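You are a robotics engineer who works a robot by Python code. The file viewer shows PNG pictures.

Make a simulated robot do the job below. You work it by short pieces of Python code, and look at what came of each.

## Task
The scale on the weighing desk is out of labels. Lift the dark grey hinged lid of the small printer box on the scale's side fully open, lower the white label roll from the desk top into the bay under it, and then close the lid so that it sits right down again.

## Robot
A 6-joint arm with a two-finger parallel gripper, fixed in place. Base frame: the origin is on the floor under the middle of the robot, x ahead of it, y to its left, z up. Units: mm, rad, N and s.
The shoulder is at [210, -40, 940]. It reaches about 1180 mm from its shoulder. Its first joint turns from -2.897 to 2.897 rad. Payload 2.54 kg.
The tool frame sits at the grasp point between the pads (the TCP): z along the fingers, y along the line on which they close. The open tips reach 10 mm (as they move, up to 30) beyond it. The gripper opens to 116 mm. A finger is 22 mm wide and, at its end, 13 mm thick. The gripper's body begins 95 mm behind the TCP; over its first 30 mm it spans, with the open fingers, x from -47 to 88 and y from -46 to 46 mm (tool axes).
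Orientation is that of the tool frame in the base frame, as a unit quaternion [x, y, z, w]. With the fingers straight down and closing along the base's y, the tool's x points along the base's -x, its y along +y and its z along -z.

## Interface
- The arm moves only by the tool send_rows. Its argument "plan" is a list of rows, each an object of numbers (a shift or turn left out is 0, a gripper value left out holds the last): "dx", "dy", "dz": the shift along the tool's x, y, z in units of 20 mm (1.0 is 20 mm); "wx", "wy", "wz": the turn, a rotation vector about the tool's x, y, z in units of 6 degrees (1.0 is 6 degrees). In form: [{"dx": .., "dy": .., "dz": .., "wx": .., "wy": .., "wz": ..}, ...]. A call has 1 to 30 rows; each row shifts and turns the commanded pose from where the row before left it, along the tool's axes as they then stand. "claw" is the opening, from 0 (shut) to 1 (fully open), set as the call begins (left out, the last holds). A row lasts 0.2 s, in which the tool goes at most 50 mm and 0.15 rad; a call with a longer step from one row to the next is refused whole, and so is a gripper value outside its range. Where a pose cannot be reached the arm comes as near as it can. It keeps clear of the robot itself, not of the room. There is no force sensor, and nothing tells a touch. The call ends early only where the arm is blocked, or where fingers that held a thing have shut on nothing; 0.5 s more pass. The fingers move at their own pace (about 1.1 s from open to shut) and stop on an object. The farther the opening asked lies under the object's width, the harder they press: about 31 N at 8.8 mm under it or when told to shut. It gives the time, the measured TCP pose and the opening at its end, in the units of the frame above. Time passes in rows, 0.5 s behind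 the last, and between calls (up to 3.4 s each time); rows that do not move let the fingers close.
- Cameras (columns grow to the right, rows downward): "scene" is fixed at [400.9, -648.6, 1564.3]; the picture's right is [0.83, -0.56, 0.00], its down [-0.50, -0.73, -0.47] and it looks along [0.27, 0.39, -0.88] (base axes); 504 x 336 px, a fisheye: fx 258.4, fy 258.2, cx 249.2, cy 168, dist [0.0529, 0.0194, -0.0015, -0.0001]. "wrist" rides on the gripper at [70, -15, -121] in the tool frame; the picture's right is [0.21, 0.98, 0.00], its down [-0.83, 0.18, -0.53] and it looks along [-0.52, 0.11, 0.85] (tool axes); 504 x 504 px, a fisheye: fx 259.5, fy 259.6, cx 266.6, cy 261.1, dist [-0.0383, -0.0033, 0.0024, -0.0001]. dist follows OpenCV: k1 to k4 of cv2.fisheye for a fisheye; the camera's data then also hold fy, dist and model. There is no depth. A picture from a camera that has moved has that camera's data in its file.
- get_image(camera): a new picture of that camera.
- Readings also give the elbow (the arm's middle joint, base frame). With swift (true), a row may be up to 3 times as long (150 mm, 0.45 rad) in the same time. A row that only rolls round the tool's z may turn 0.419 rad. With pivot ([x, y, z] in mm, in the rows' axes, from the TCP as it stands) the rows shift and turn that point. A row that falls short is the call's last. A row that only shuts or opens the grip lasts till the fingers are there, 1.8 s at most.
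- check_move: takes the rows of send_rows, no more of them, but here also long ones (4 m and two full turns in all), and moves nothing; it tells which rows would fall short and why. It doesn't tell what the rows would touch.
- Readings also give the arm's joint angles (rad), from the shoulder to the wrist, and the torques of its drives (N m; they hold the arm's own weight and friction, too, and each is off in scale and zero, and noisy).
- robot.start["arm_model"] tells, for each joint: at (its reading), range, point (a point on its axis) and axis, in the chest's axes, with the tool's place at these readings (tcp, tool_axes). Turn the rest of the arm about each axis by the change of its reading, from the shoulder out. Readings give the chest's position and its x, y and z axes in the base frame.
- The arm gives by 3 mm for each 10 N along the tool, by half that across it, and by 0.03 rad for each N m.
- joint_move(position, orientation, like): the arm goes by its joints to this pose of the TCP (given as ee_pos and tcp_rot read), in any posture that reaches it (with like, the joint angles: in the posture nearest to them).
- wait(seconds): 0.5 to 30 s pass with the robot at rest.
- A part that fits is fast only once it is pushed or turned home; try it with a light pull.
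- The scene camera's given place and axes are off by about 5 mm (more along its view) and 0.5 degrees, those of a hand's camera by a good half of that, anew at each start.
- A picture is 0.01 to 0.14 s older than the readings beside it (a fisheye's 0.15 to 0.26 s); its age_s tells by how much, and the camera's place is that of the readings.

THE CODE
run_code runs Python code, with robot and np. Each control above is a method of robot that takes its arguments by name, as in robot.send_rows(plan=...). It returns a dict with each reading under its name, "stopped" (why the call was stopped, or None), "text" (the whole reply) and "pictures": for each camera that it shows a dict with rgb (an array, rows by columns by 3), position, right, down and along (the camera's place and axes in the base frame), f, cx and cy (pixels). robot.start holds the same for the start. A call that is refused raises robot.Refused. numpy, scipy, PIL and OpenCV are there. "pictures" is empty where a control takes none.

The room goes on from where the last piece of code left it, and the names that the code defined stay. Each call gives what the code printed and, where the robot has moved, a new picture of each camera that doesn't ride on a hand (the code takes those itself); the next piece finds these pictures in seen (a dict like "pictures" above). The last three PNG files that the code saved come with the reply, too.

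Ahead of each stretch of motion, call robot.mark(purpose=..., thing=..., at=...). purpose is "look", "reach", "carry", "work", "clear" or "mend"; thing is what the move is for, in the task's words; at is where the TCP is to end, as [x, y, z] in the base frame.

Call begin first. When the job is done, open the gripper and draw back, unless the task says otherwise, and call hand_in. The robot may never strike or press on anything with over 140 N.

Request:
begin()

```text
The code runs in /workdir/runs/start0.
time: 0.0
ee_pos: [266.3, 431.8, 1312.5]
tcp_rot: [0.0, 1.0, 0.001, 0.0]
finger_gap: 116.0
joint angles: [-1.454, 0.044, 0.0, 1.117, 0.0, 1.571, 1.454]
joint torques: [0.59, -15.5, -0.38, -15.6, 0.27, 0.22, -0.4]
elbow: [213.0, -22.0, 1385.5]
chest position: [209.4, -0.0, 940.5]
chest axes: [[1.0, -0.0002, -0.0002], [0.0002, 1.0, -0.0004], [0.0002, 0.0004, 1.0]]
at 0 s; pictures: scene
```

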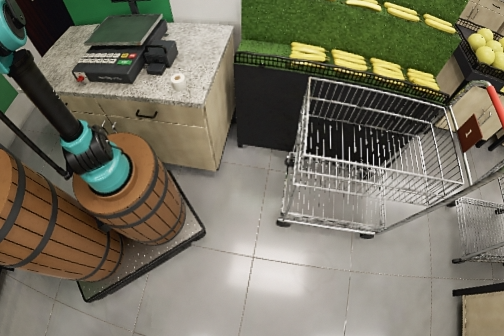

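```python
from PIL import Image
import cv2, json
print({k:v for k,v in robot.start.items() if k not in('pictures',)})
s=robot.get_image(camera='scene'); w=robot.get_image(camera='wrist')
ps=s['pictures']['scene']; pw=w['pictures']['wrist']
print({k:v for k,v in ps.items() if k!='rgb'}); print({k:v for k,v in pw.items() if k!='rgb'})
Image.fromarray(ps['rgb'][0:170,30:260]).resize((1380,1020),Image.BICUBIC).save('s.png')
Image.fromarray(pw['rgb']).resize((1008,1008),Image.BICUBIC).save('w.png')
```

```text
{'stopped': None, 'text': 'time: 0.0\nee_pos: [266.3, 431.8, 1312.5]\ntcp_rot: [0.0, 1.0, 0.001, 0.0]\nfinger_gap: 116.0\njoint angles: [-1.454, 0.044, 0.0, 1.117, 0.0, 1.571, 1.454]\njoint torques: [0.59, -15.5, -0.38, -15.6, 0.27, 0.22, -0.4]\nelbow: [213.0, -22.0, 1385.5]\nchest position: [209.4, -0.0, 940.5]\nchest axes: [[1.0, -0.0002, -0.0002], [0.0002, 1.0, -0.0004], [0.0002, 0.0004, 1.0]]', 'time': 0.0, 'ee_pos': [266.3, 431.8, 1312.5], 'tcp_rot': [0.0, 1.0, 0.001, 0.0], 'finger_gap': 116.0, 'joint angles': [-1.454, 0.044, 0.0, 1.117, 0.0, 1.571, 1.454], 'joint torques': [0.59, -15.5, -0.38, -15.6, 0.27, 0.22, -0.4], 'elbow': [213.0, -22.0, 1385.5], 'chest position': [209.4, -0.0, 940.5], 'chest axes': [[1.0, -0.0002, -0.0002], [0.0002, 1.0, -0.0004], [0.0002, 0.0004, 1.0]], 'arm_model': {'at': [-1.45456, 0.04294, 0.0, 1.11719, 0.00017, 1.57045, 1.45456], 'range': [[-2.86234, 2.86234], [-0.90757, 1.46608], [0.0, 0.0], [0.48869, 2.9147], [-2.86234, 2.86234], [-2.00713, 2.00713], [-3.00197, 3.00197]], 'point': [[-0.2, -40.3, -160.2], [-0.2, -40.4, -0.2], [0.4, -34.7, 133.2], [1.9, -21.6, 444.6], [43.0, 330.8, 617.7], [54.6, 430.2, 617.8], [54.6, 430.2, 552.8]], 'axis': [[0.0002, 0.0004, -1.0], [0.0, 0.0, 0.0], [0.0, 0.0, 0.0], [0.0, 0.0, 0.0], [0.116, 0.9933, 0.0004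], [-0.9932, 0.116, 0.0], [0.0, 0.0007, -1.0]], 'slides': [False, False, False, False, False, False, False], 'tcp': [54.6, 430.3, 372.8], 'tool_axes': [[-1.0, 0.0001, 0.0], [0.0001, 1.0, 0.0007], [0.0, 0.0007, -1.0]]}}
{'position': array([ 400.9, -648.6, 1564.3]), 'right': array([ 0.8264, -0.5631,  0.    ]), 'down': array([-0.4966, -0.7288, -0.4715]), 'along': array([ 0.2655,  0.3896, -0.8819]), 'f': 258.4, 'cx': 249.2, 'cy': 168.0, 'fy': 258.2, 'dist': array([ 0.0529,  0.0194, -0.0015, -0.0001]), 'model': 'fisheye', 'age_s': 0.239}
{'position': array([ 196. ,  416.1, 1433.2]), 'right': array([-2.144e-01,  9.768e-01,  1.000e-04]), 'down': array([0.826 , 0.1813, 0.5336]), 'along': array([ 0.5212,  0.1145, -0.8457]), 'f': 259.5, 'cx': 266.6, 'cy': 261.1, 'fy': 259.6, 'dist': array([-0.0383, -0.0033,  0.0024, -0.0001]), 'model': 'fisheye', 'age_s': 0.238}
at 0 s; pictures: s.png, w.png
```

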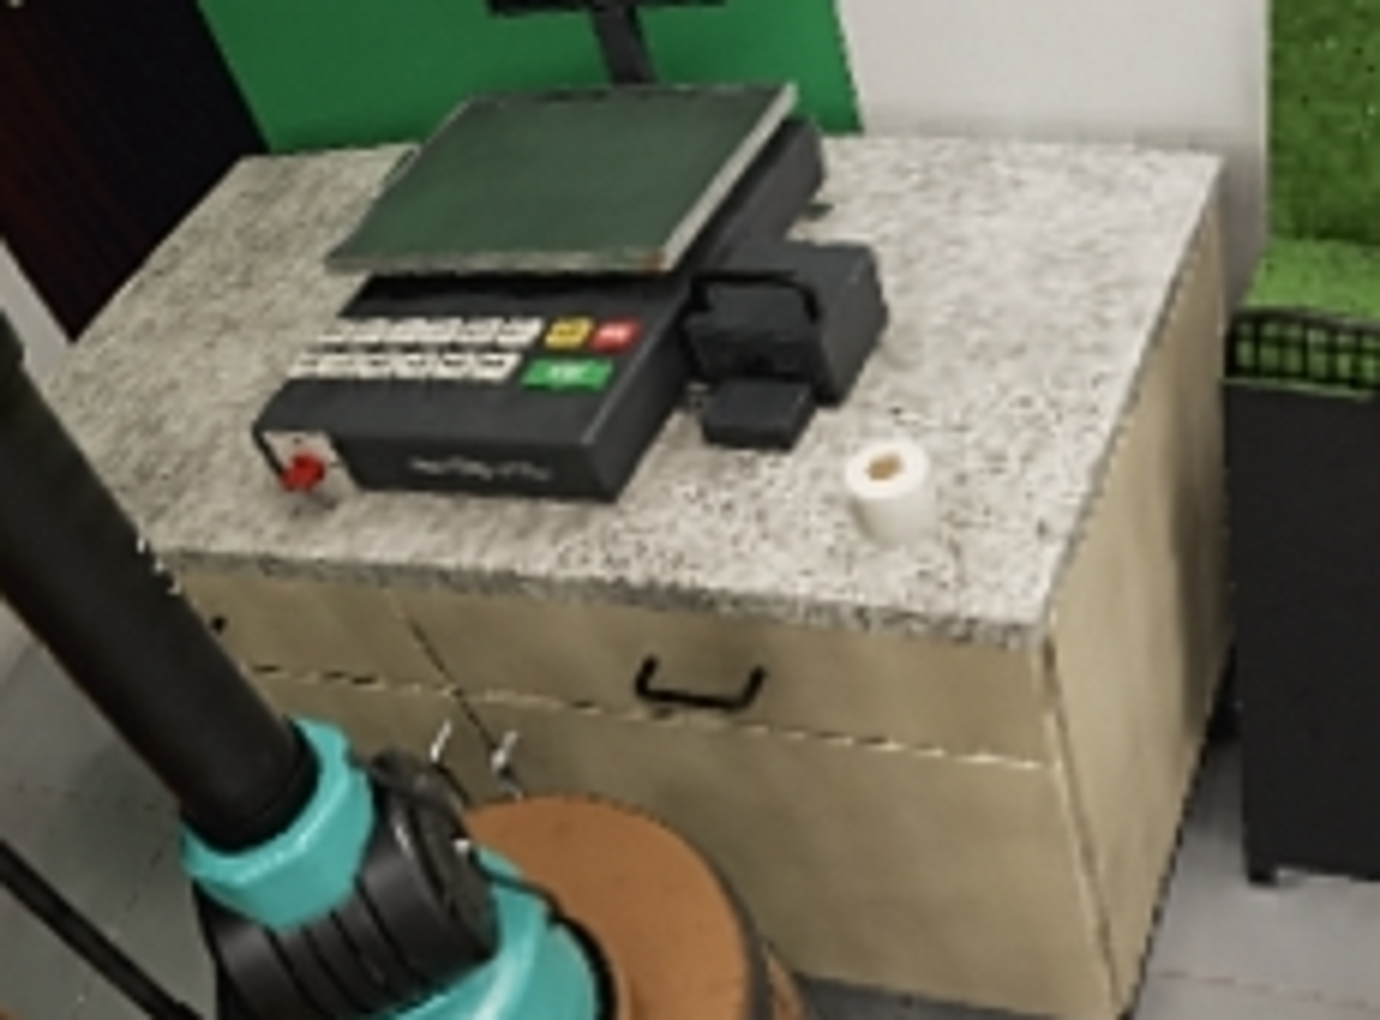

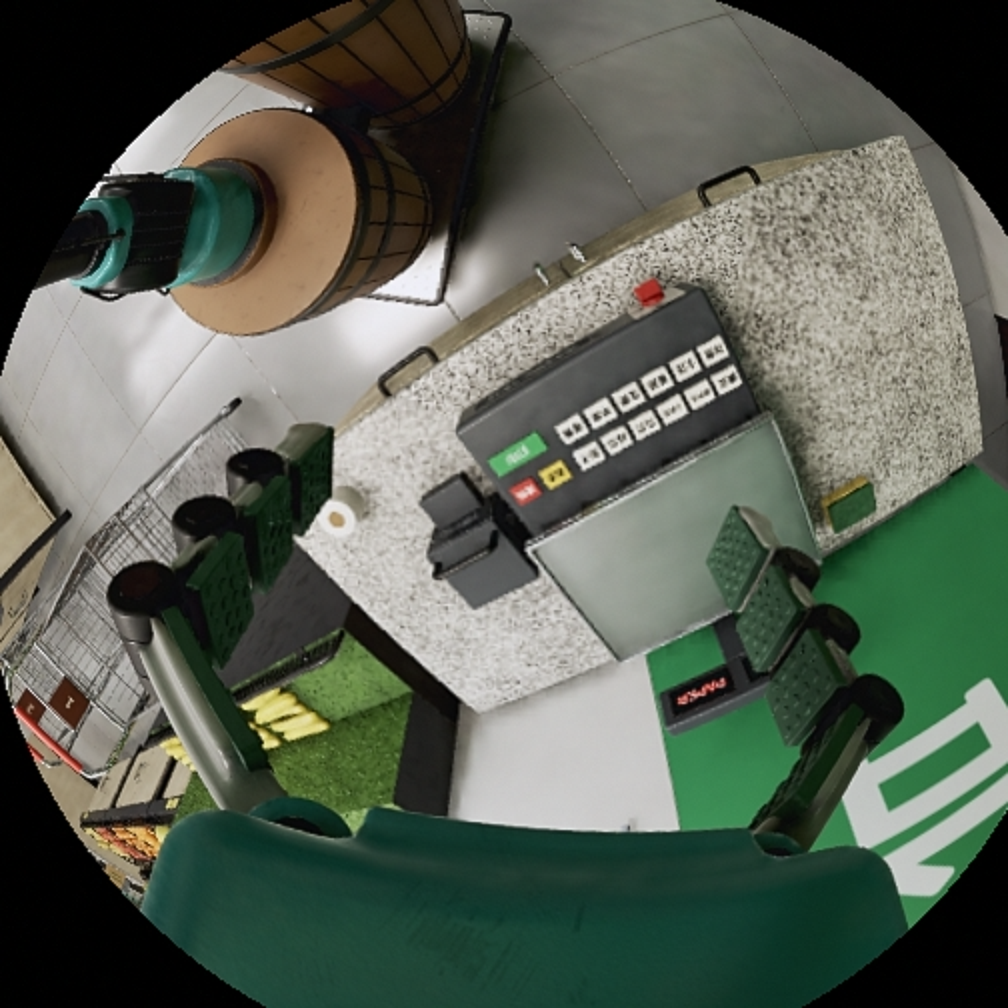

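```python
from scipy.spatial.transform import Rotation as Rot
from PIL import ImageDraw
def KD(p):
    return np.array([[p['f'],0,p['cx']],[0,p['fy'],p['cy']],[0,0,1.]]), np.array(p['dist'],float).reshape(4,1)
def Rc(p): return np.array([p['right'],p['down'],p['along']],float).T
def ray(p,u,v):
    K,D=KD(p)
    x=(u-K[0,2])/K[0,0]; y=(v-K[1,2])/K[1,1]; td=np.hypot(x,y); t=td; k=D.ravel()
    for i in range(30):
        f=t*(1+k[0]*t**2+k[1]*t**4+k[2]*t**6+k[3]*t**8)-td
        df=1+3*k[0]*t**2+5*k[1]*t**4+7*k[2]*t**6+9*k[3]*t**8
        t-=f/df
    d=np.array([np.sin(t)*x/td,np.sin(t)*y/td,np.cos(t)])
    return np.array(p['position'],float), Rc(p)@d
def proj(p,X):
    X=np.atleast_2d(X); c=(X-np.array(p['position']))@Rc(p)
    r=np.hypot(c[:,0],c[:,1]); t=np.arctan2(r,c[:,2]); k=p['dist']
    td=t*(1+k[0]*t**2+k[1]*t**4+k[2]*t**6+k[3]*t**8)
    return np.c_[p['cx']+p['f']*td*c[:,0]/r, p['cy']+p['fy']*td*c[:,1]/r]
def tri(obs):
    A=np.zeros((3,3));b=np.zeros(3);rs=[]
    for p,u,v in obs:
        o,d=ray(p,u,v); M=np.eye(3)-np.outer(d,d); A+=M;b+=M@o; rs.append((o,M))
    X=np.linalg.solve(A,b)
    return X,[np.linalg.norm(M@(X-o)) for o,M in rs]
def onz(p,u,v,z):
    o,d=ray(p,u,v); return o+d*(z-o[2])/d[2]
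def crop(p,x0,y0,x1,y1,s,name,gamma=1.0,pts=None,lines=None,grid=10):
    im=p['rgb'][y0:y1,x0:x1].astype(float)/255
    im=(im**gamma*255).astype(np.uint8)
    I=Image.fromarray(im).resize(((x1-x0)*s,(y1-y0)*s),Image.BICUBIC); d=ImageDraw.Draw(I)
    f=lambda u,v:((u-x0+.5)*s,(v-y0+.5)*s)
    if grid:
        for u in range((x0//grid+1)*grid,x1,grid):
            a=f(u,y0); d.line([a[0],0,a[0],8],fill=(255,255,0)); d.text((a[0]+2,8),str(u),fill=(255,0,0))
        for v in range((y0//grid+1)*grid,y1,grid):
            a=f(x0,v); d.line([0,a[1],8,a[1]],fill=(255,255,0)); d.text((10,a[1]-5),str(v),fill=(255,0,0))
    if pts is not None:
        for u,v in proj(p,np.array(pts)):
            a=f(u,v); d.ellipse([a[0]-3,a[1]-3,a[0]+3,a[1]+3],outline=(255,0,0))
    if lines is not None:
        for L in lines:
            L=np.array(L,float); Q=np.vstack([np.linspace(L[i],L[i+1],8) for i in range(len(L)-1)])
            d.line([f(u,v) for u,v in proj(p,Q)],fill=(255,0,0),width=1)
    I.save(name)
ps0,pw0=ps,pw
crop(ps,130,25,200,100,14,'s.png',0.6)
crop(pw,150,220,290,320,9,'w.png',0.6)
```

```text
at 0 s; pictures: s.png, w.png
```

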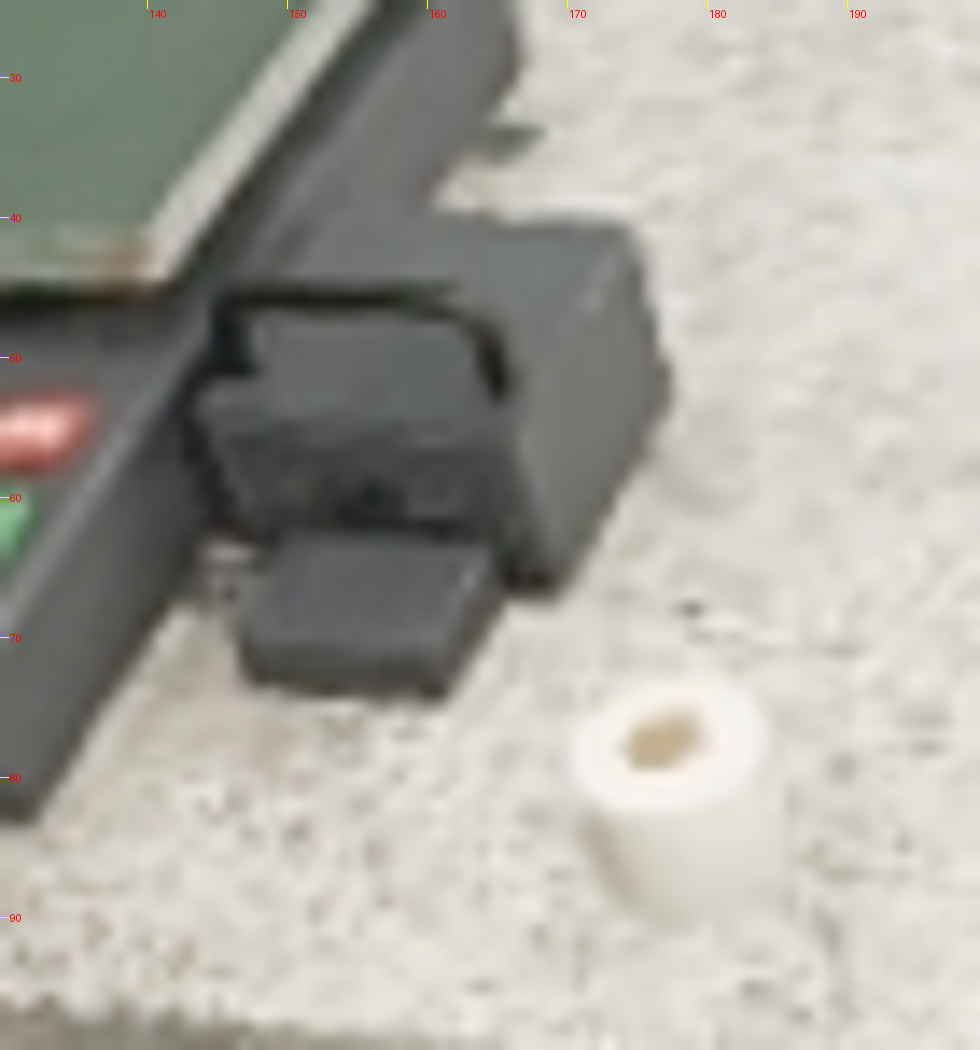

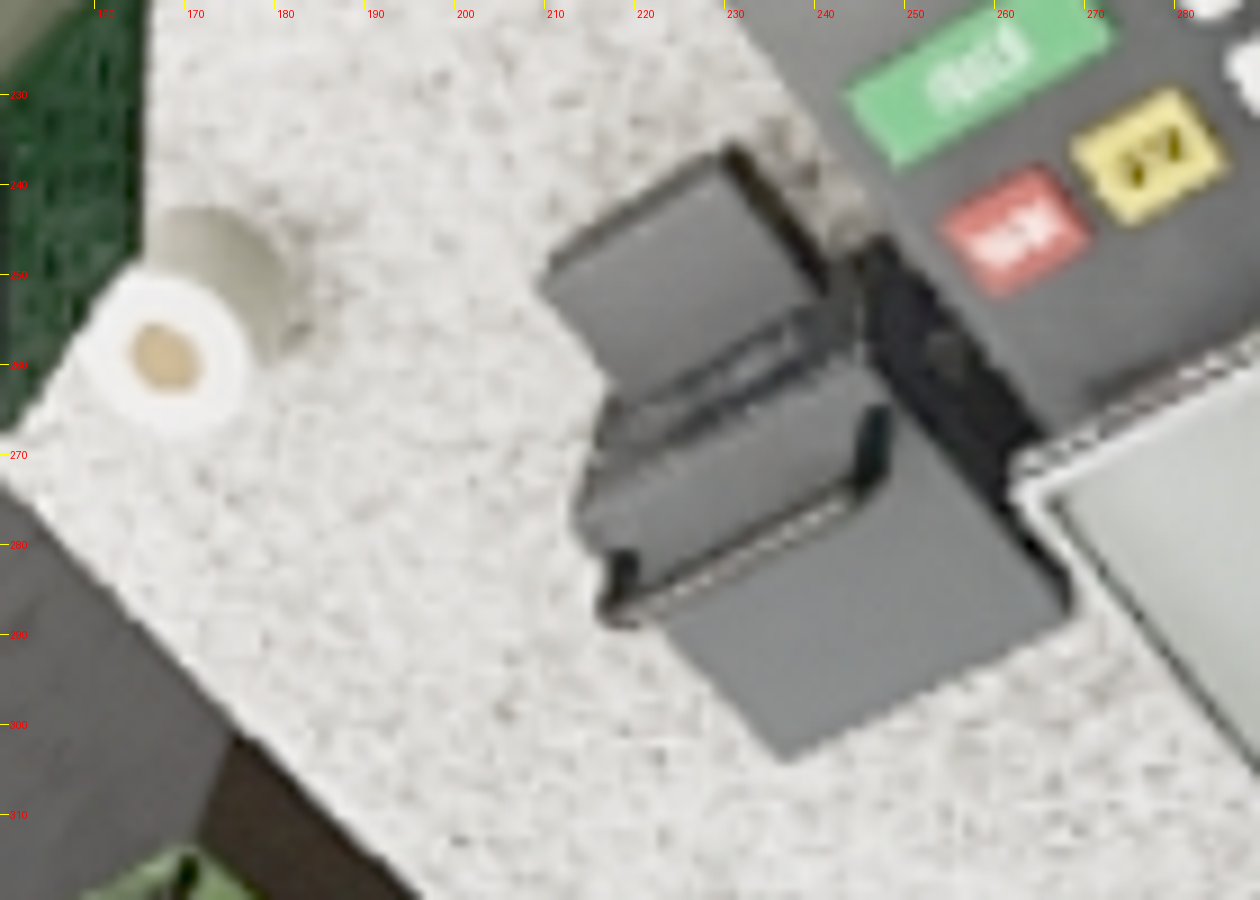

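```python
S=lambda x,y:(ps0,130+x/14-.5,25+y/14-.5)
W=lambda x,y:(pw0,150+x/9-.5,220+y/9-.5)
P={'roll':(S(662,741),W(166,358)),
'lid back right':(S(630,228),W(785,763)),
'lid front right':(S(505,418),W(574,522)),
'lid front left':(S(195,400),W(860,362)),
'bar left':(S(225,298),W(868,485)),
'bar right':(S(480,318),W(612,618)),
'tray fl':(S(238,645),W(722,160)),
'tray fr':(S(437,657),W(540,288)),
'platter fr':(S(150,260),W(1020,492)),
'red':((ps0,30+615/6-.5,335/6-.5),W(1015,232)),
'yellow':((ps0,30+568/6-.5,332/6-.5),W(1150,158)),
'green':((ps0,30+567/6-.5,374/6-.5),W(980,65)),
'desk back right':((ps0,30+1222/6-.5,155/6-.5),(pw0,477/2,712/2)),
'desk back left':((ps0,30+243/6-.5,158/6-.5),(pw0,980/2,462/2)),
'platter br':((ps0,30+793/6-.5,87/6-.5),(pw0,620/2,660/2)),
'platter fl':((ps0,30+328/6-.5,260/6-.5),(pw0,772/2,413/2)),
}
np.set_printoptions(precision=1,suppress=True)
for k,v in P.items(): print(k,*tri(v))
```

```text
roll [618.4 216.8 828.6] [np.float64(4.543147842638253), np.float64(4.543147842638036)]
lid back right [710.2 438.5 860.8] [np.float64(4.046264697637346), np.float64(4.04626469763729)]
lid front right [630.6 360.6 860.4] [np.float64(1.9700282696520068), np.float64(1.9700282696517737)]
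lid front left [548.8 436.8 867.6] [np.float64(3.0572749615740946), np.float64(3.0572749615742274)]
bar left [571.  444.8 894.8] [np.float64(3.3891223492201794), np.float64(3.389122349220093)]
bar right [637.5 377.9 890.8] [np.float64(4.320552758340971), np.float64(4.320552758341219)]
tray fl [526.8 385.6 804.4] [np.float64(2.815676944593478), np.float64(2.815676944593511)]
tray fr [581.9 334.4 803.9] [np.float64(4.574917002382818), np.float64(4.574917002382922)]
platter fr [559.3 485.9 897.6] [np.float64(5.875626604325859), np.float64(5.875626604325692)]
red [499.7 471.5 861.9] [np.float64(4.388456526096614), np.float64(4.388456526096498)]
yellow [468.4 502.5 864. ] [np.float64(4.197860103602121), np.float64(4.197860103601861)]
green [452.2 451.9 860.7] [np.float64(4.450884884449004), np.float64(4.4508848844488895)]
desk back right [1069.6  489.1  784.7] [np.float64(2.5245369754388265), np.float64(2.5245369754384646)]
desk back left [ 257.4 1243.   827.4] [np.float64(15.698453414651418), np.float64(15.698453414651409)]
platter br [739.3 671.2 899.5] [np.float64(0.23920368251863242), np.float64(0.23920368251864815)]
platter fl [312.5 725.7 904.5] [np.float64(3.0076403353161254), np.float64(3.007640335316098)]
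at 0 s; pictures: none, as the robot has not moved
```

```python
th=np.radians(45.8)
U=np.array([np.cos(th),np.sin(th),0]); V=np.array([-np.sin(th),np.cos(th),0]); Z=np.array([0,0,1.])
cmd={'p':np.array(robot.start['ee_pos'],float),'R':Rot.from_quat(robot.start['tcp_rot'])}
def Rtilt(deg):
    # deg>0: wrist leans toward the back (+U)
    a=np.radians(deg); z=-(np.cos(a)*Z+np.sin(a)*U); x=V; y=np.cross(z,x)
    return Rot.from_matrix(np.c_[x,y,z])
def rows_for(poses,p=None,R=None):
    p=cmd['p'] if p is None else p; R=cmd['R'] if R is None else R
    rows=[]
    for q,Q in poses:
        d=R.inv().apply(q-p)/20; w=(R.inv()*Q).as_rotvec()/np.radians(6)
        rows.append(dict(dx=float(d[0]),dy=float(d[1]),dz=float(d[2]),wx=float(w[0]),wy=float(w[1]),wz=float(w[2]))); p,R=q,Q
    return rows
def ease(n):
    t=np.arange(1,n+1)/n
    return 0.25*t+0.75*(1-np.cos(np.pi*t))/2
def line(p1,R1,p0=None,R0=None,step=40,wstep=0.12,nmin=2):
    p0=cmd['p'] if p0 is None else p0; R0=cmd['R'] if R0 is None else R0
    w=(R0.inv()*R1).as_rotvec()
    n=max(nmin,int(np.ceil(1.43*max(np.linalg.norm(p1-p0)/step,np.linalg.norm(w)/wstep))))
    return [(p0+(p1-p0)*s,R0*Rot.from_rotvec(w*s)) for s in ease(n)]
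log=[]
def go(poses,claw=None):
    kw={} if claw is None else {'claw':float(claw)}
    r=robot.send_rows(plan=rows_for(poses),**kw)
    cmd['p'],cmd['R']=poses[-1]
    e=np.array(r['ee_pos'])-cmd['p']; ew=(cmd['R'].inv()*Rot.from_quat(r['tcp_rot'])).as_rotvec()
    print('t',r['time'],'stopped',r['stopped'],'pos',r['ee_pos'],'err uvz',np.array([e@U,e@V,e[2]]),'rot err deg',np.degrees(ew),'gap',r['finger_gap'])
    print('  q',r['joint angles'],'tau',r['joint torques'])
    log.append(r); return r
def wrist(): return robot.get_image(camera='wrist')['pictures']['wrist']
bar=np.array([604,411,892.])
R1=Rtilt(-10); p1=bar-R1.apply([0,0,75])
path=line(p1,R1)
print(len(path),robot.check_move(plan=rows_for(path))['text'])
```

```text
18 every row is in reach
at 0 s; pictures: scene
```

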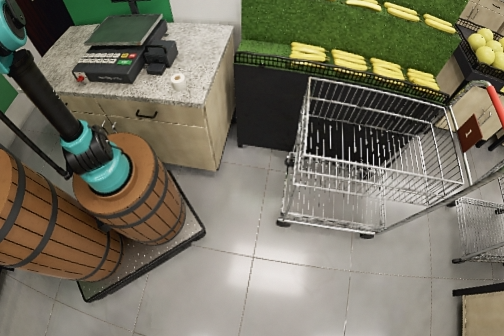

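```python
robot.mark(purpose='reach',thing='dark grey hinged lid',at=p1.tolist())
r=go(path,claw=0.36)
pw1=wrist()
Image.fromarray(pw1['rgb']).resize((1008,1008),Image.BICUBIC).save('w.png')
print(r['pictures'].keys())
```

```text
t 4.1 stopped None pos [594.1, 398.8, 964.9] err uvz [-2.6 -1.4 -1. ] rot err deg [ 0.2 -0.   0.3] gap 41.6
  q [-0.857, 0.192, 0.0, 2.018, -0.01, 1.4, 1.634] tau [0.62, -20.37, -0.4, -16.41, 0.4, 0.0, -0.43]
dict_keys([])
at 4 s; pictures: scene, w.png
```

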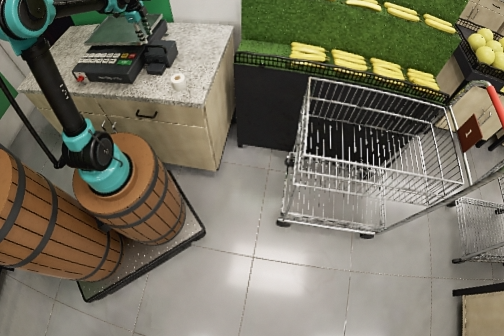

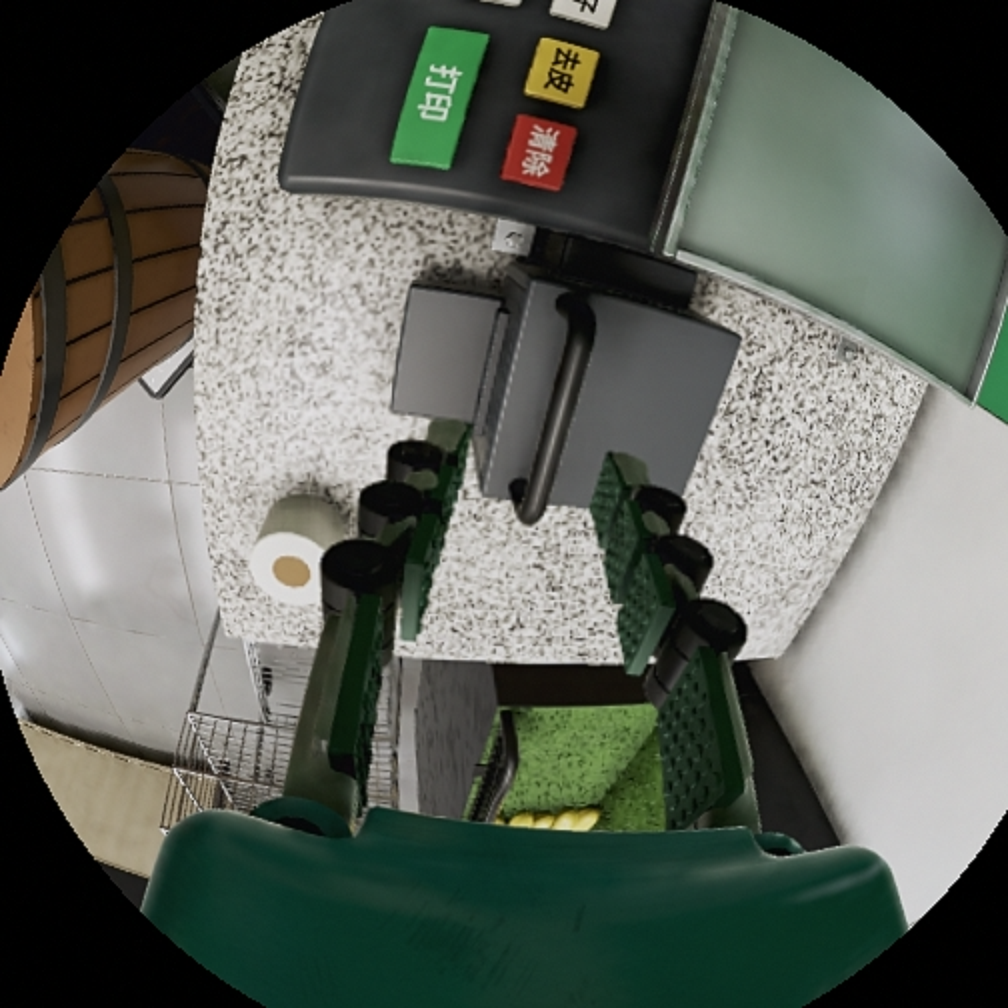

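```python
g=robot.get_image(camera='wrist'); print(g['text']); pw1=g['pictures']['wrist']; print({k:v for k,v in pw1.items() if k!='rgb'})
crop(pw1,185,105,385,275,6,'w.png',0.6)
crop(pw1,110,230,190,320,10,'w2.png',1.3)
```

```text
taken
{'position': array([ 519.9,  423.6, 1080.2]), 'right': array([0.5, 0.8, 0.2]), 'down': array([ 0.7, -0.5,  0.6]), 'along': array([ 0.6, -0.2, -0.8]), 'f': 259.5, 'cx': 266.6, 'cy': 261.1, 'fy': 259.6, 'dist': array([-0., -0.,  0., -0.]), 'model': 'fisheye', 'age_s': 0.221}
at 4 s; pictures: w.png, w2.png
```

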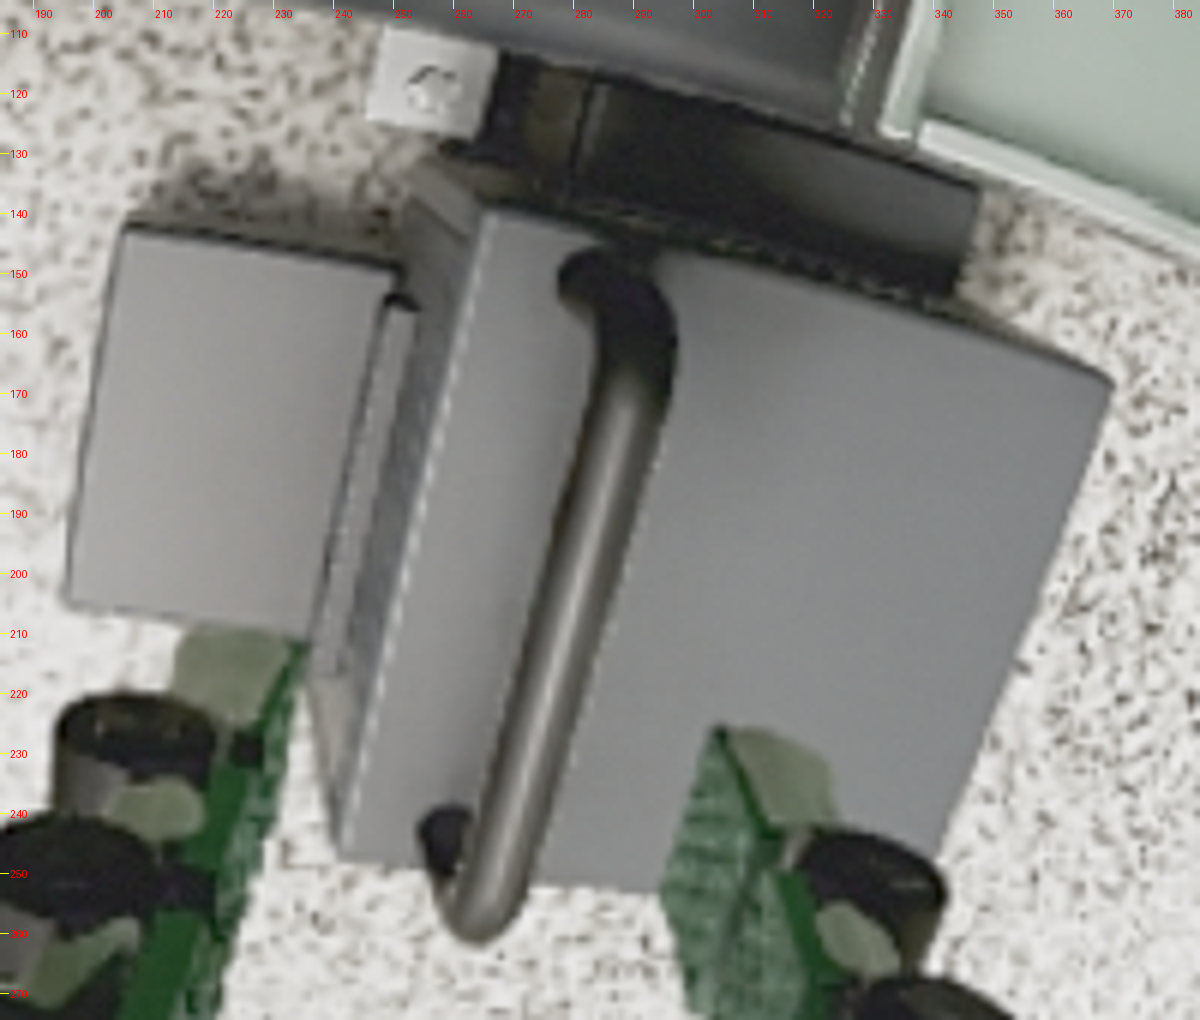

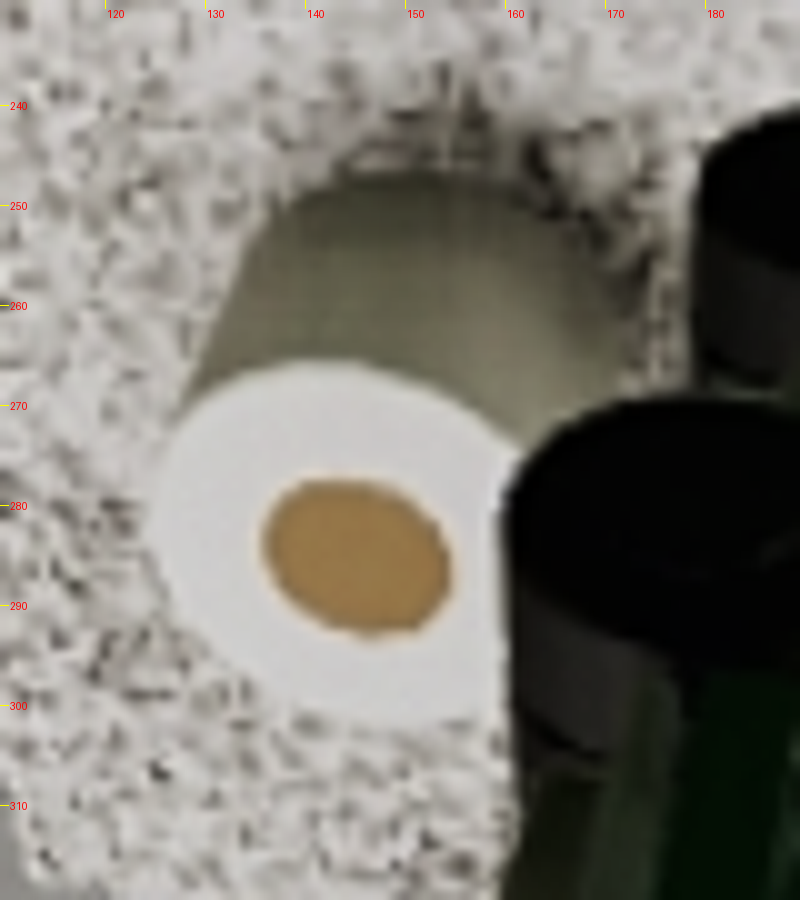

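```python
W1=lambda x,y:(pw1,185+x/6-.5,105+y/6-.5)
F1=lambda x,y:(pw1,x/2-.5,y/2-.5)
def uvz(X): X=np.array(X); return np.array([X@U,X@V,X[2]])
def xyz(u,v,z): return u*U+v*V+z*Z
Q={'roll':P['roll']+((pw1,110+357/10-.5,230+557/10-.5),),
'lid front right':P['lid front right']+(W1(338,860),),
'lid front left':P['lid front left']+(W1(484,208),),
'lid back left':(W(1070,615),W1(1114,386)),
'tray fl':P['tray fl']+(W1(122,230),),
'tray fr':P['tray fr']+(W1(65,604),),
'bar left':P['bar left']+(W1(640,320),),
'bar right':P['bar right']+(W1(485,920),),
'post left':(W(878,415),W1(590,277)),
'post right':(W(623,560),W1(447,828)),
'red':P['red']+(F1(538,153),),
'yellow':P['yellow']+(F1(562,73),),
'green':P['green']+(F1(440,95),),
'platter br':P['platter br']+(F1(975,402),),
}
for k,v in Q.items():
    X,e=tri(v); X2,e2=tri(v[-2:]); print(k,uvz(X),np.array(e),'| wrist only',uvz(X2),np.array(e2))
for z in (855,860,865):
    print(z,[uvz(onz(*W1(*c),z)) for c in [(338,860),(484,208),(1114,386),(940,845),(650,893)]])
```

```text
roll [ 591.4 -292.9  824.9] [6.9 4.6 5.3] | wrist only [ 593.8 -304.5  814.2] [1.6 1.6]
lid front right [ 701.3 -201.9  860.2] [4.7 1.1 5.2] | wrist only [ 709.2 -215.1  841.4] [1.1 1.1]
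lid front left [700.4 -91.5 865.8] [7.4 0.8 7.7] | wrist only [708.9 -98.8 847.8] [1. 1.]
lid back left [ 824.6 -100.9  845.4] [1.1 1.1] | wrist only [ 824.6 -100.9  845.4] [1.1 1.1]
tray fl [ 649.3 -111.2  800.7] [7.6 2.  8.1] | wrist only [ 654.5 -119.5  781.4] [0.9 0.9]
tray fr [ 649.6 -185.6  801.8] [7.7 2.5 5.9] | wrist only [ 654.  -193.4  791.4] [0.5 0.5]
bar left [ 719.4 -100.9  894.4] [5.8 1.2 4.7] | wrist only [ 725.4 -105.5  886.1] [0.3 0.3]
bar right [ 719.  -193.8  890.1] [6.6 2.9 4.8] | wrist only [ 729.1 -207.4  872.9] [0.8 0.8]
post left [ 727.9 -106.3  845.9] [0.8 0.8] | wrist only [ 727.9 -106.3  845.9] [0.8 0.8]
post right [ 725.3 -204.   849.7] [0.9 0.9] | wrist only [ 725.3 -204.   849.7] [0.9 0.9]
red [692.4 -33.  857.4] [10.   0.6  9.5] | wrist only [700.  -38.1 842.4] [0.6 0.6]
yellow [693.9  10.9 856.9] [11.1  0.4 10.8] | wrist only [701.6   6.9 841.3] [0.5 0.5]
green [646.2 -12.  853.4] [10.8  1.8  9.8] | wrist only [651.4 -16.8 840.7] [0.9 0.9]
platter br [995.4 -65.9 898.7] [3.3 4.  6.8] | wrist only [1016.6  -70.6  882.6] [1.8 1.8]
855 [array([ 706.8, -208.4,  855. ]), array([708.4, -97.6, 855. ]), array([ 819.3, -100.1,  855. ]), array([ 817.2, -192.1,  855. ]), array([ 763.2, -208.9,  855. ])]
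860 [array([ 705.9, -205.5,  860. ]), array([707.5, -97.1, 860. ]), array([815.9, -99.6, 860. ]), array([ 813.9, -189.5,  860. ]), array([ 761., -206.,  860.])]
865 [array([ 705. , -202.6,  865. ]), array([706.5, -96.7, 865. ]), array([812.5, -99.1, 865. ]), array([ 810.5, -187. ,  865. ]), array([ 758.9, -203. ,  865. ])]
at 4 s; pictures: none, as the robot has not moved
```

```python
def toolray(p,r,u,v):
    o,d=ray(p,u,v); R=Rot.from_quat(r['tcp_rot']); return R.inv().apply(o-np.array(r['ee_pos'])),R.inv().apply(d)
r1=log[-1]
for nm,(x,y),yy in [('L tip',(303,643),-20.8),('R tip',(718,727),20.8),('R tip far',(660,890),20.8)]:
    o,d=toolray(pw1,r1,*W1(x,y)[1:]); print(nm,o,'by y',o+d*(yy-o[1])/d[1],'by x=11',o+d*(11-o[0])/d[0],'x=-11',o+d*(-11-o[0])/d[0])
for nm,(x,y),yy in [('L tip',(333,427),-58),('R tip',(735,506),58),('R tip far',(707,560),58)]:
    o,d=toolray(pw0,robot.start,x/2-.5,y/2-.5); print(nm,o,'by y',o+d*(yy-o[1])/d[1],'by x=11',o+d*(11-o[0])/d[0],'x=-11',o+d*(-11-o[0])/d[0])
ps1=robot.get_image(camera='scene')['pictures']['scene']
crop(ps1,60,0,200,100,9,'s.png',0.6)
crop(ps0,60,0,200,100,9,'s0.png',0.6)
crop(pw0,220,130,420,340,6,'w0.png',0.7)
```

```text
L tip [  70.4  -14.2 -119.4] by y [  7.3 -20.8  35.4] by x=11 [ 11.  -20.4  26.4] x=-11 [-11.  -22.7  80.4]
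R tip [  70.4  -14.2 -119.4] by y [14.4 20.8 18. ] by x=11 [11.  23.  26.4] x=-11 [-11.   36.7  80.4]
R tip far [  70.4  -14.2 -119.4] by y [-6.1 20.8 20.6] by x=11 [ 11.   13.  -10.6] x=-11 [-11.   23.1  29.7]
L tip [  70.3  -15.5 -120.7] by y [ 12.9 -58.    1.6] by x=11 [ 11.  -59.4   5.8] x=-11 [-11.  -75.7  52.7]
R tip [  70.3  -15.5 -120.7] by y [11.8 58.   4.6] by x=11 [11.  58.9  6.2] x=-11 [-11.   86.5  53.3]
R tip far [  70.3  -15.5 -120.7] by y [-9.7 58.   6.4] by x=11 [ 11.   39.  -26.5] x=-11 [-11.   59.2   8.5]
at 4 s; pictures: s.png, s0.png, w0.png
```

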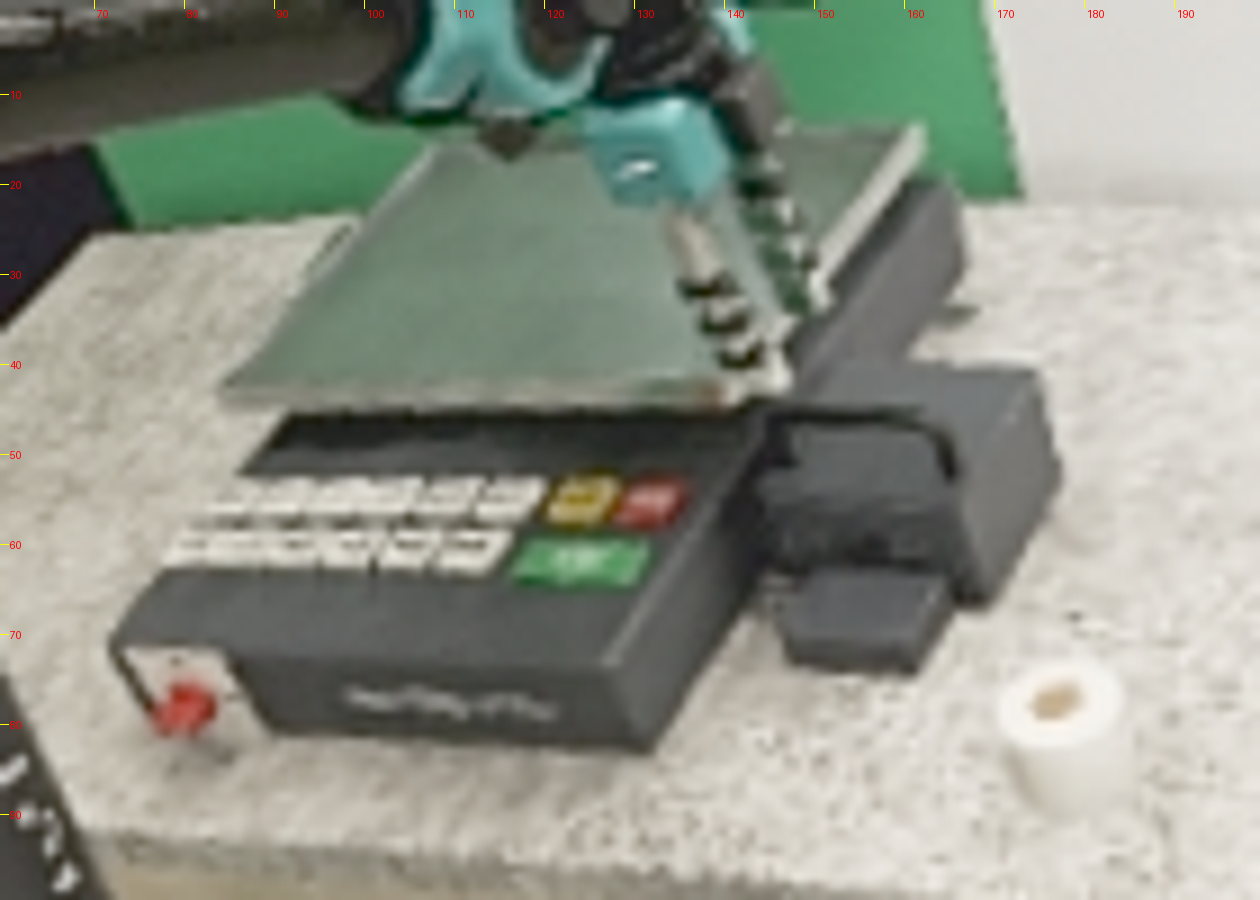

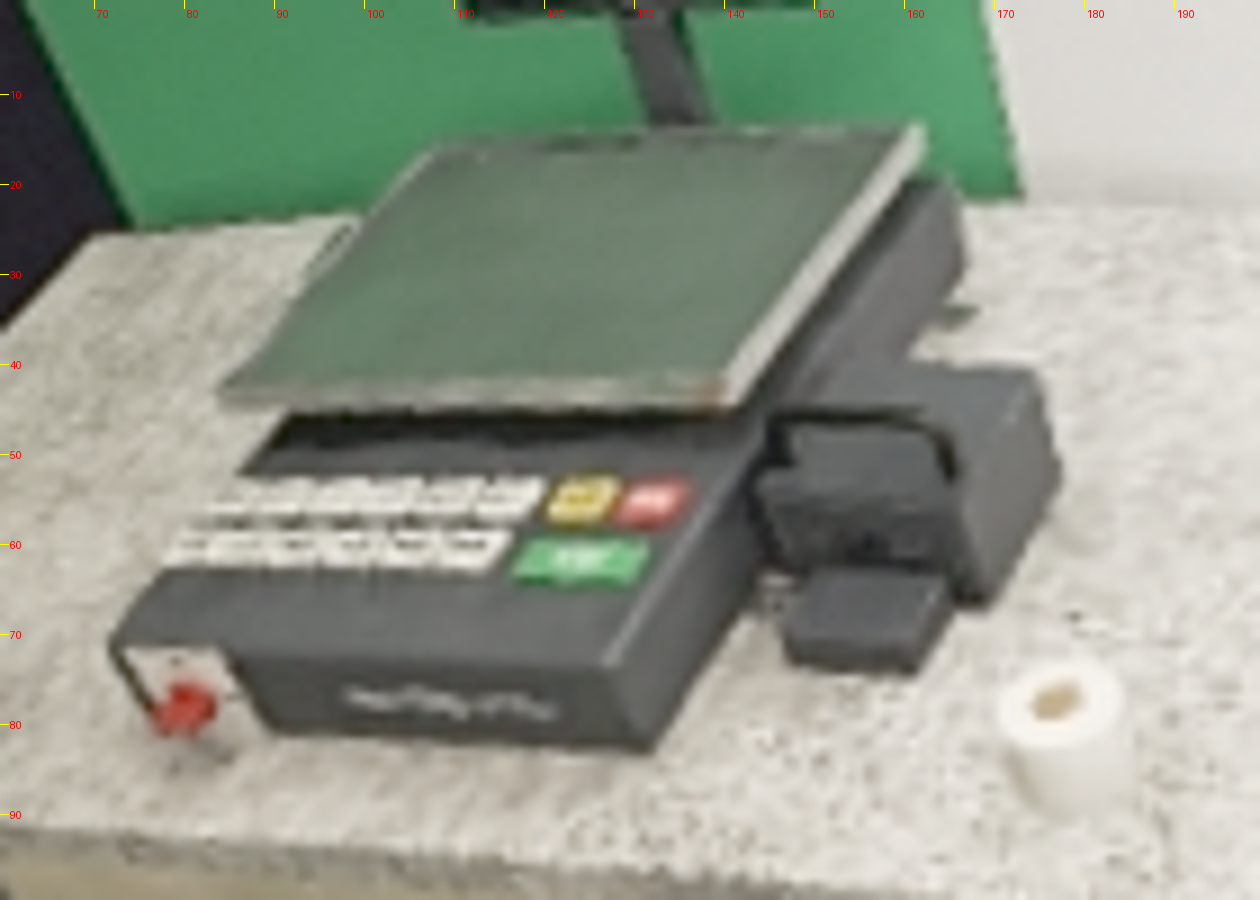

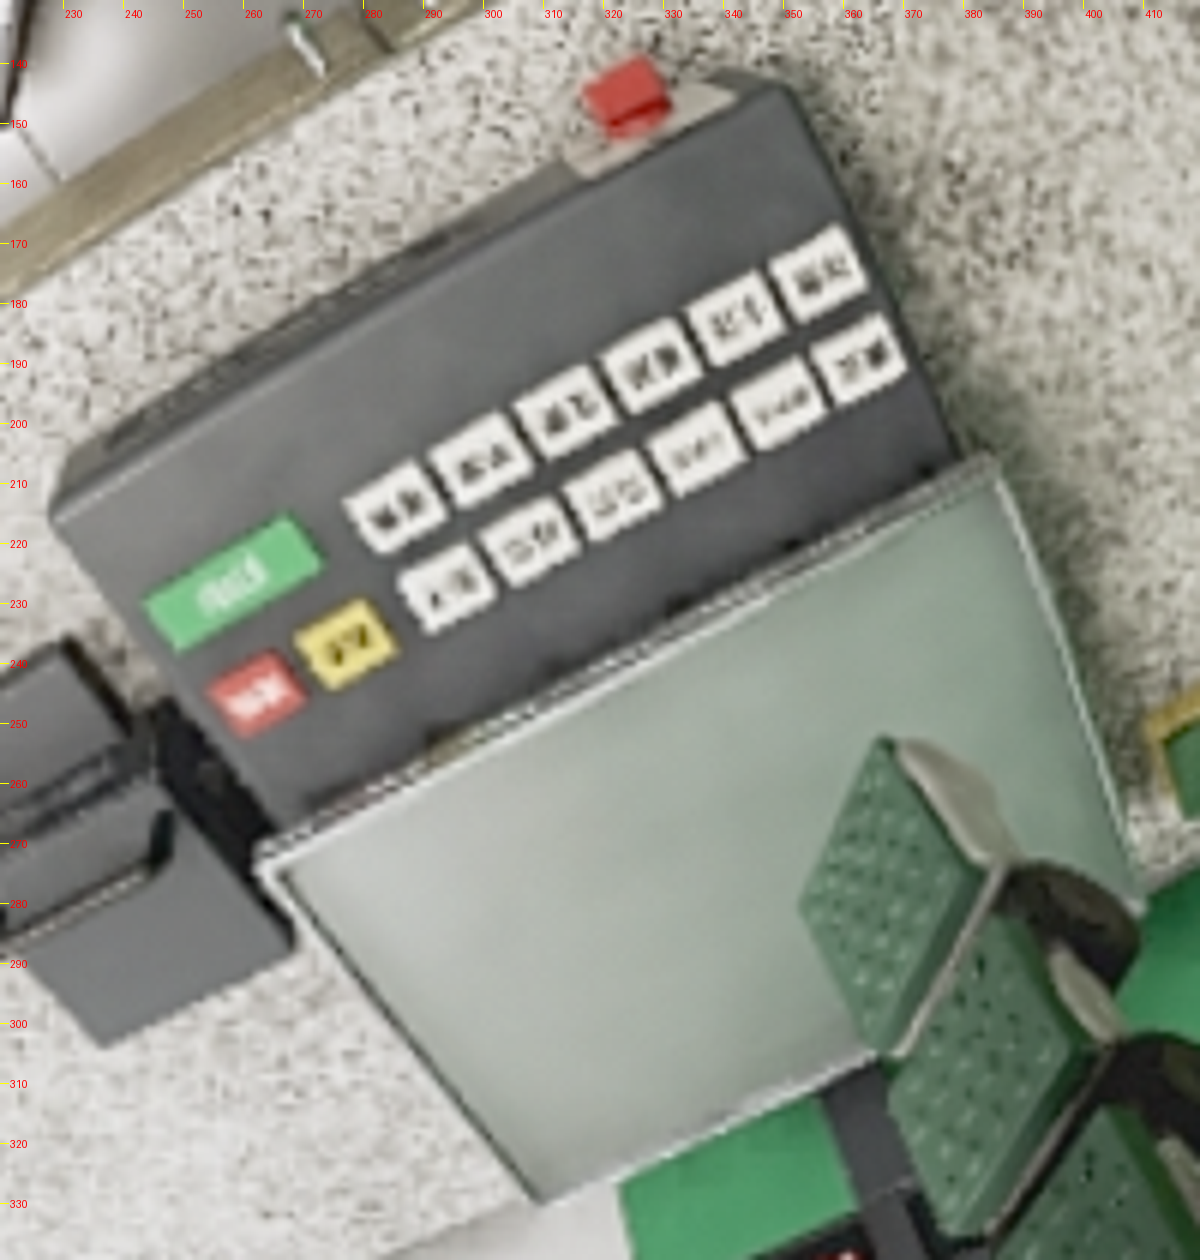

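```python
from scipy.optimize import least_squares
S9=lambda x,y:(ps0,60+x/9-.5,y/9-.5)
W6=lambda x,y:(pw0,220+x/6-.5,130+y/6-.5)
F0=lambda x,y:(pw0,x/2-.5,y/2-.5)
S6=lambda x,y:(ps0,30+x/6-.5,y/6-.5)
O={k:list(v) for k,v in Q.items() if not k.startswith('bar') and k!='platter br'}
O['red'][0]=S9(652,497); O['yellow'][0]=S9(584,494); O['green'][0]=S9(581,557)
O['post left'].append(S(235,368)); O['post right'].append(S(495,388))
O['lid back right']=list(P['lid back right'])
O['pl br']=[S9(922,123),W6(538,1204),F1(975,404)]
O['pl fl']=[S9(217,385),W6(995,468)]
O['pl fr']=[S9(727,384),W6(255,862),W1(918,140)]
O['pl bl']=[S9(437,144),W6(1148,912)]
O['desk br']=[S6(1222,155),F0(477,712),F1(780,657)]
O['desk fr']=[S6(1040,622),F1(222,634)]
O['scale fr']=[S9(608,666),W6(50,518),F1(283,183)]
O['knob']=[S9(186,708),W6(627,95)]
# fingertips: known tool coordinates
Rtc=Rot.from_quat(robot.start['tcp_rot']).inv().as_matrix()@Rc(pw0); ttc=Rot.from_quat(robot.start['tcp_rot']).inv().apply(pw0['position']-np.array(robot.start['ee_pos']))
def toolpose(p):
    R=Rc(p)@Rtc.T; return p['position']-R@ttc,R
def adj(p,x):
    q=dict(p); R=Rc(p); R2=R@Rot.from_rotvec(np.radians(x[3:6])).as_matrix()
    q['position']=p['position']+R@x[:3]; q['right'],q['down'],q['along']=R2.T; return q
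def BA(O,wv,groups,extra=None):
    keys=list(O); X0=np.array([tri(O[k])[0] for k in keys]); nw=len(wv); n0=12+6*nw
    def cams(x):
        c={id(ps0):adj(ps0,x[:6])}
        for i,p in enumerate(wv): c[id(p)]=adj(p,x[6:12]+x[12+6*i:18+6*i])
        return c
    def res(x):
        c=cams(x); X=dict(zip(keys,x[n0:].reshape(-1,3))); r=[]
        for k in keys:
            for p,u,v in O[k]: r+=list((proj(c[id(p)],X[k])[0]-[u,v])/0.6)
        r+=list(x[:6]/[4,4,7,.4,.4,.4])+list(x[6:12]/[2,2,3,.25,.25,.25])
        for i in range(nw): r+=list(x[12+6*i:18+6*i]/[1,1,1,.12,.12,.12])
        for g in groups:
            z=np.array([X[k][2] for k in g]); r+=list((z-z.mean())/0.7)
        if extra: r+=extra(x,c,X)
        return np.array(r)
    s=least_squares(res,np.r_[np.zeros(n0),X0.ravel()],loss='soft_l1',f_scale=1.5)
    cov=np.linalg.inv(s.jac.T@s.jac); sd=np.sqrt(np.diag(cov))
    with np.printoptions(precision=2): print('cost',s.cost,'\n',s.x[:n0].reshape(-1,6))
    c=cams(s.x); X=dict(zip(keys,s.x[n0:].reshape(-1,3)))
    for i,k in enumerate(keys): print(k,uvz(X[k]),'sd',sd[n0+3*i:n0+3*i+3],'res',np.array([np.linalg.norm(proj(c[id(p)],X[k])[0]-[u,v]) for p,u,v in O[k]]))
    return s.x,c,X
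G=[['lid front right','lid front left','lid back left','lid back right','post left','post right'],['pl br','pl fl','pl fr','pl bl'],['desk br','desk fr'],['tray fl','tray fr'],['red','yellow']]
xx,cc,XX=BA(O,[pw0,pw1],G)
tp,tR=toolpose(pw1)
tips=[tp+tR@np.array([a,b,26]) for a in(-11,11) for b in(-20.8,20.8)]
q=dict(cc[id(ps0)]); q['rgb']=ps1['rgb']; crop(q,120,10,180,70,16,'s.png',0.7,pts=tips)
```

```text
cost 24.006182008565585 
 [[ 1.91  0.34  0.27 -0.19  0.73  0.26]
 [-0.52 -0.03 -0.57 -0.09  0.14 -0.04]
 [ 0.01  0.2   0.11  0.   -0.    0.1 ]
 [-0.14 -0.2  -0.17 -0.02  0.03 -0.12]]
roll [ 594.1 -303.4  814.6] sd [2.6 2.6 3.7] res [0.3 0.8 0.2]
lid front right [ 708.2 -212.7  847.8] sd [2.7 2.2 3.6] res [0.3 0.8 0.2]
lid front left [709.4 -98.2 848. ] sd [2.5 2.2 3.6] res [0.4 0.3 0.1]
lid back left [ 824.2 -100.3  847.9] sd [2.9 2.6 3.6] res [0.3 0.1]
tray fl [ 654.9 -118.2  787.6] sd [2.5 2.2 3.9] res [0.1 0.5 0.1]
tray fr [ 654.4 -194.9  787.8] sd [2.6 2.3 3.9] res [0.1 0.8 0.2]
post left [ 727.8 -105.6  848. ] sd [2.5 2.3 3.6] res [0.  0.  0.4]
post right [ 726.1 -204.3  847.9] sd [2.8 2.2 3.6] res [0.7 0.1 0.6]
red [699.7 -37.9 844.5] sd [2.5 2.3 3.8] res [0.3 0.3 0.1]
yellow [700.9   6.3 844.4] sd [2.5 2.5 3.8] res [0.4 0.6 0.3]
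green [651.6 -16.9 843.1] sd [2.4 2.2 3.9] res [0.3 0.2 0.1]
lid back right [ 823.7 -214.8  847.8] sd [3.5 3.  3.6] res [1.  0.2]
pl br [1019.2  -72.1  883.5] sd [4.3 4.1 4.1] res [0.6 0.7 0.2]
pl fl [757.2 283.9 883.5] sd [3.2 3.6 4.1] res [0.5 0.2]
pl fr [757.2 -71.2 883.4] sd [2.7 2.5 4.1] res [1.  2.3 0.5]
pl bl [1028.   283.3  883.4] sd [4.  5.  4.2] res [0.4 0.2]
desk br [1118.1 -444.7  762.4] sd [5.8 3.7 4.2] res [0.5 0.7 0.2]
desk fr [ 501.7 -433.9  762.2] sd [3.1 3.9 4.2] res [1.5 0.5]
scale fr [586.4 -64.3 833.2] sd [2.4 2.2 4. ] res [0.8 0.6 0.2]
knob [569.1 229.  803.4] sd [3.  3.4 6.7] res [0.7 0.3]
at 4 s; pictures: s.png
```

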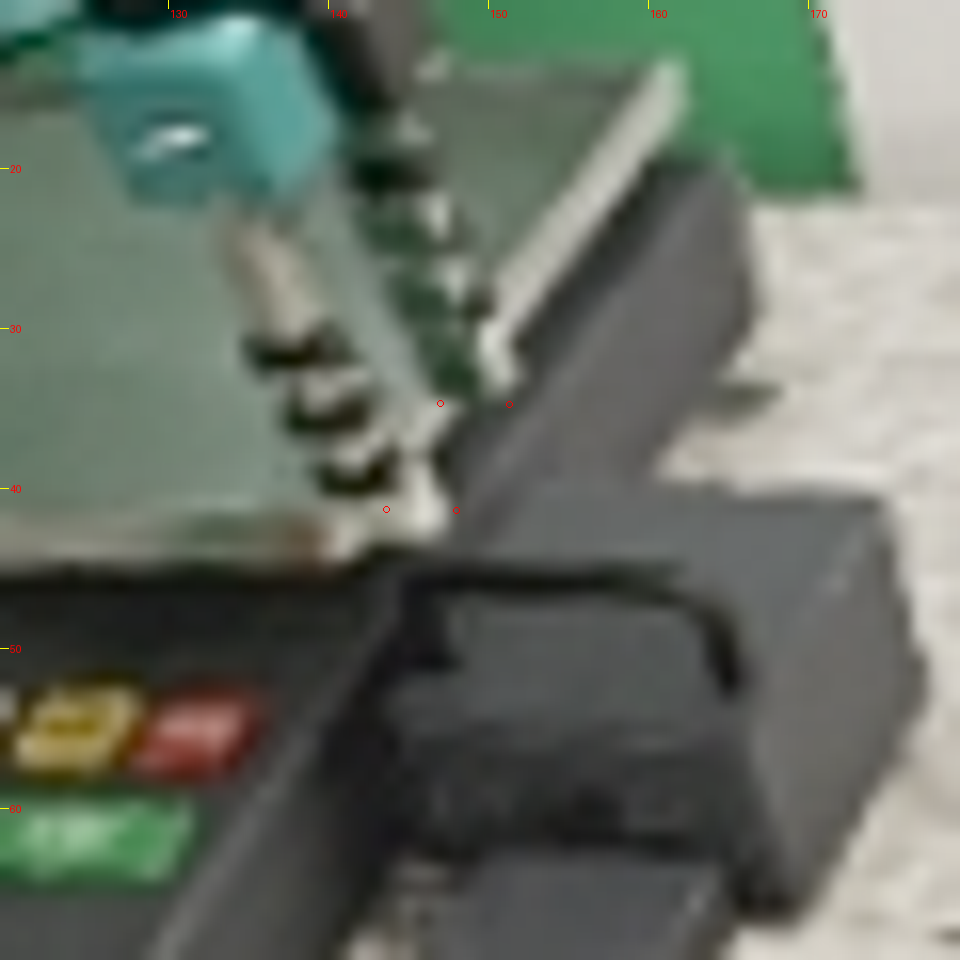

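```python
th=np.radians(45.0)
U=np.array([np.cos(th),np.sin(th),0]); V=np.array([-np.sin(th),np.cos(th),0])
for k in XX: print(k,uvz(XX[k]))
obs=[W(700,577),W(800,522),W1(620,420),W1(577,600),W1(520,820),S(300,297),S(400,301)]
def rb(x):
    r=[]
    for p,u,v in obs:
        o,d=ray(cc[id(p)],u,v); n=np.cross(d,V); n/=np.linalg.norm(n); X=xyz(x[0],-145,x[1]); r.append((X-o)@n/np.linalg.norm(X-o)*260)
    return r
s=least_squares(rb,[730,880]); print(s.x,np.array(s.fun))
ub,zb=s.x
c1=cc[id(pw1)]
print('dia',np.linalg.norm(onz(c1,*W1(539,590)[1:],zb)-onz(c1,*W1(614,610)[1:],zb)))
lid=[XX[k] for k in ['lid front right','lid front left','lid back left','lid back right','lid front right']]
crop(c1,185,105,385,275,6,'w.png',0.6,lines=[lid,[XX['post left'],xyz(ub,-95.5,zb),xyz(ub,-194,zb),XX['post right']]])
```

```text
roll [ 598.3 -295.1  814.6]
lid front right [ 711.1 -202.8  847.8]
lid front left [710.7 -88.3 848. ]
lid back left [825.5 -88.8 847.9]
tray fl [ 656.5 -109.   787.6]
tray fr [ 657.  -185.7  787.8]
post left [729.2 -95.4 848. ]
post right [ 728.9 -194.2  847.9]
red [700.2 -28.2 844.5]
yellow [700.7  16.1 844.4]
green [651.7  -7.8 843.1]
lid back right [ 826.6 -203.3  847.8]
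pl br [1020.1  -57.9  883.5]
pl fl [753.2 294.5 883.5]
pl fr [758.1 -60.6 883.4]
pl bl [1024.   297.6  883.4]
desk br [1124.2 -429.1  762.4]
desk fr [ 507.7 -426.9  762.2]
scale fr [587.2 -56.1 833.2]
knob [565.9 236.9 803.4]
[730.4 880.3] [-0.4 -0.3  0.9 -0.1 -0.6  0.2  0.3]
dia 11.573118721905221
at 4 s; pictures: w.png
```

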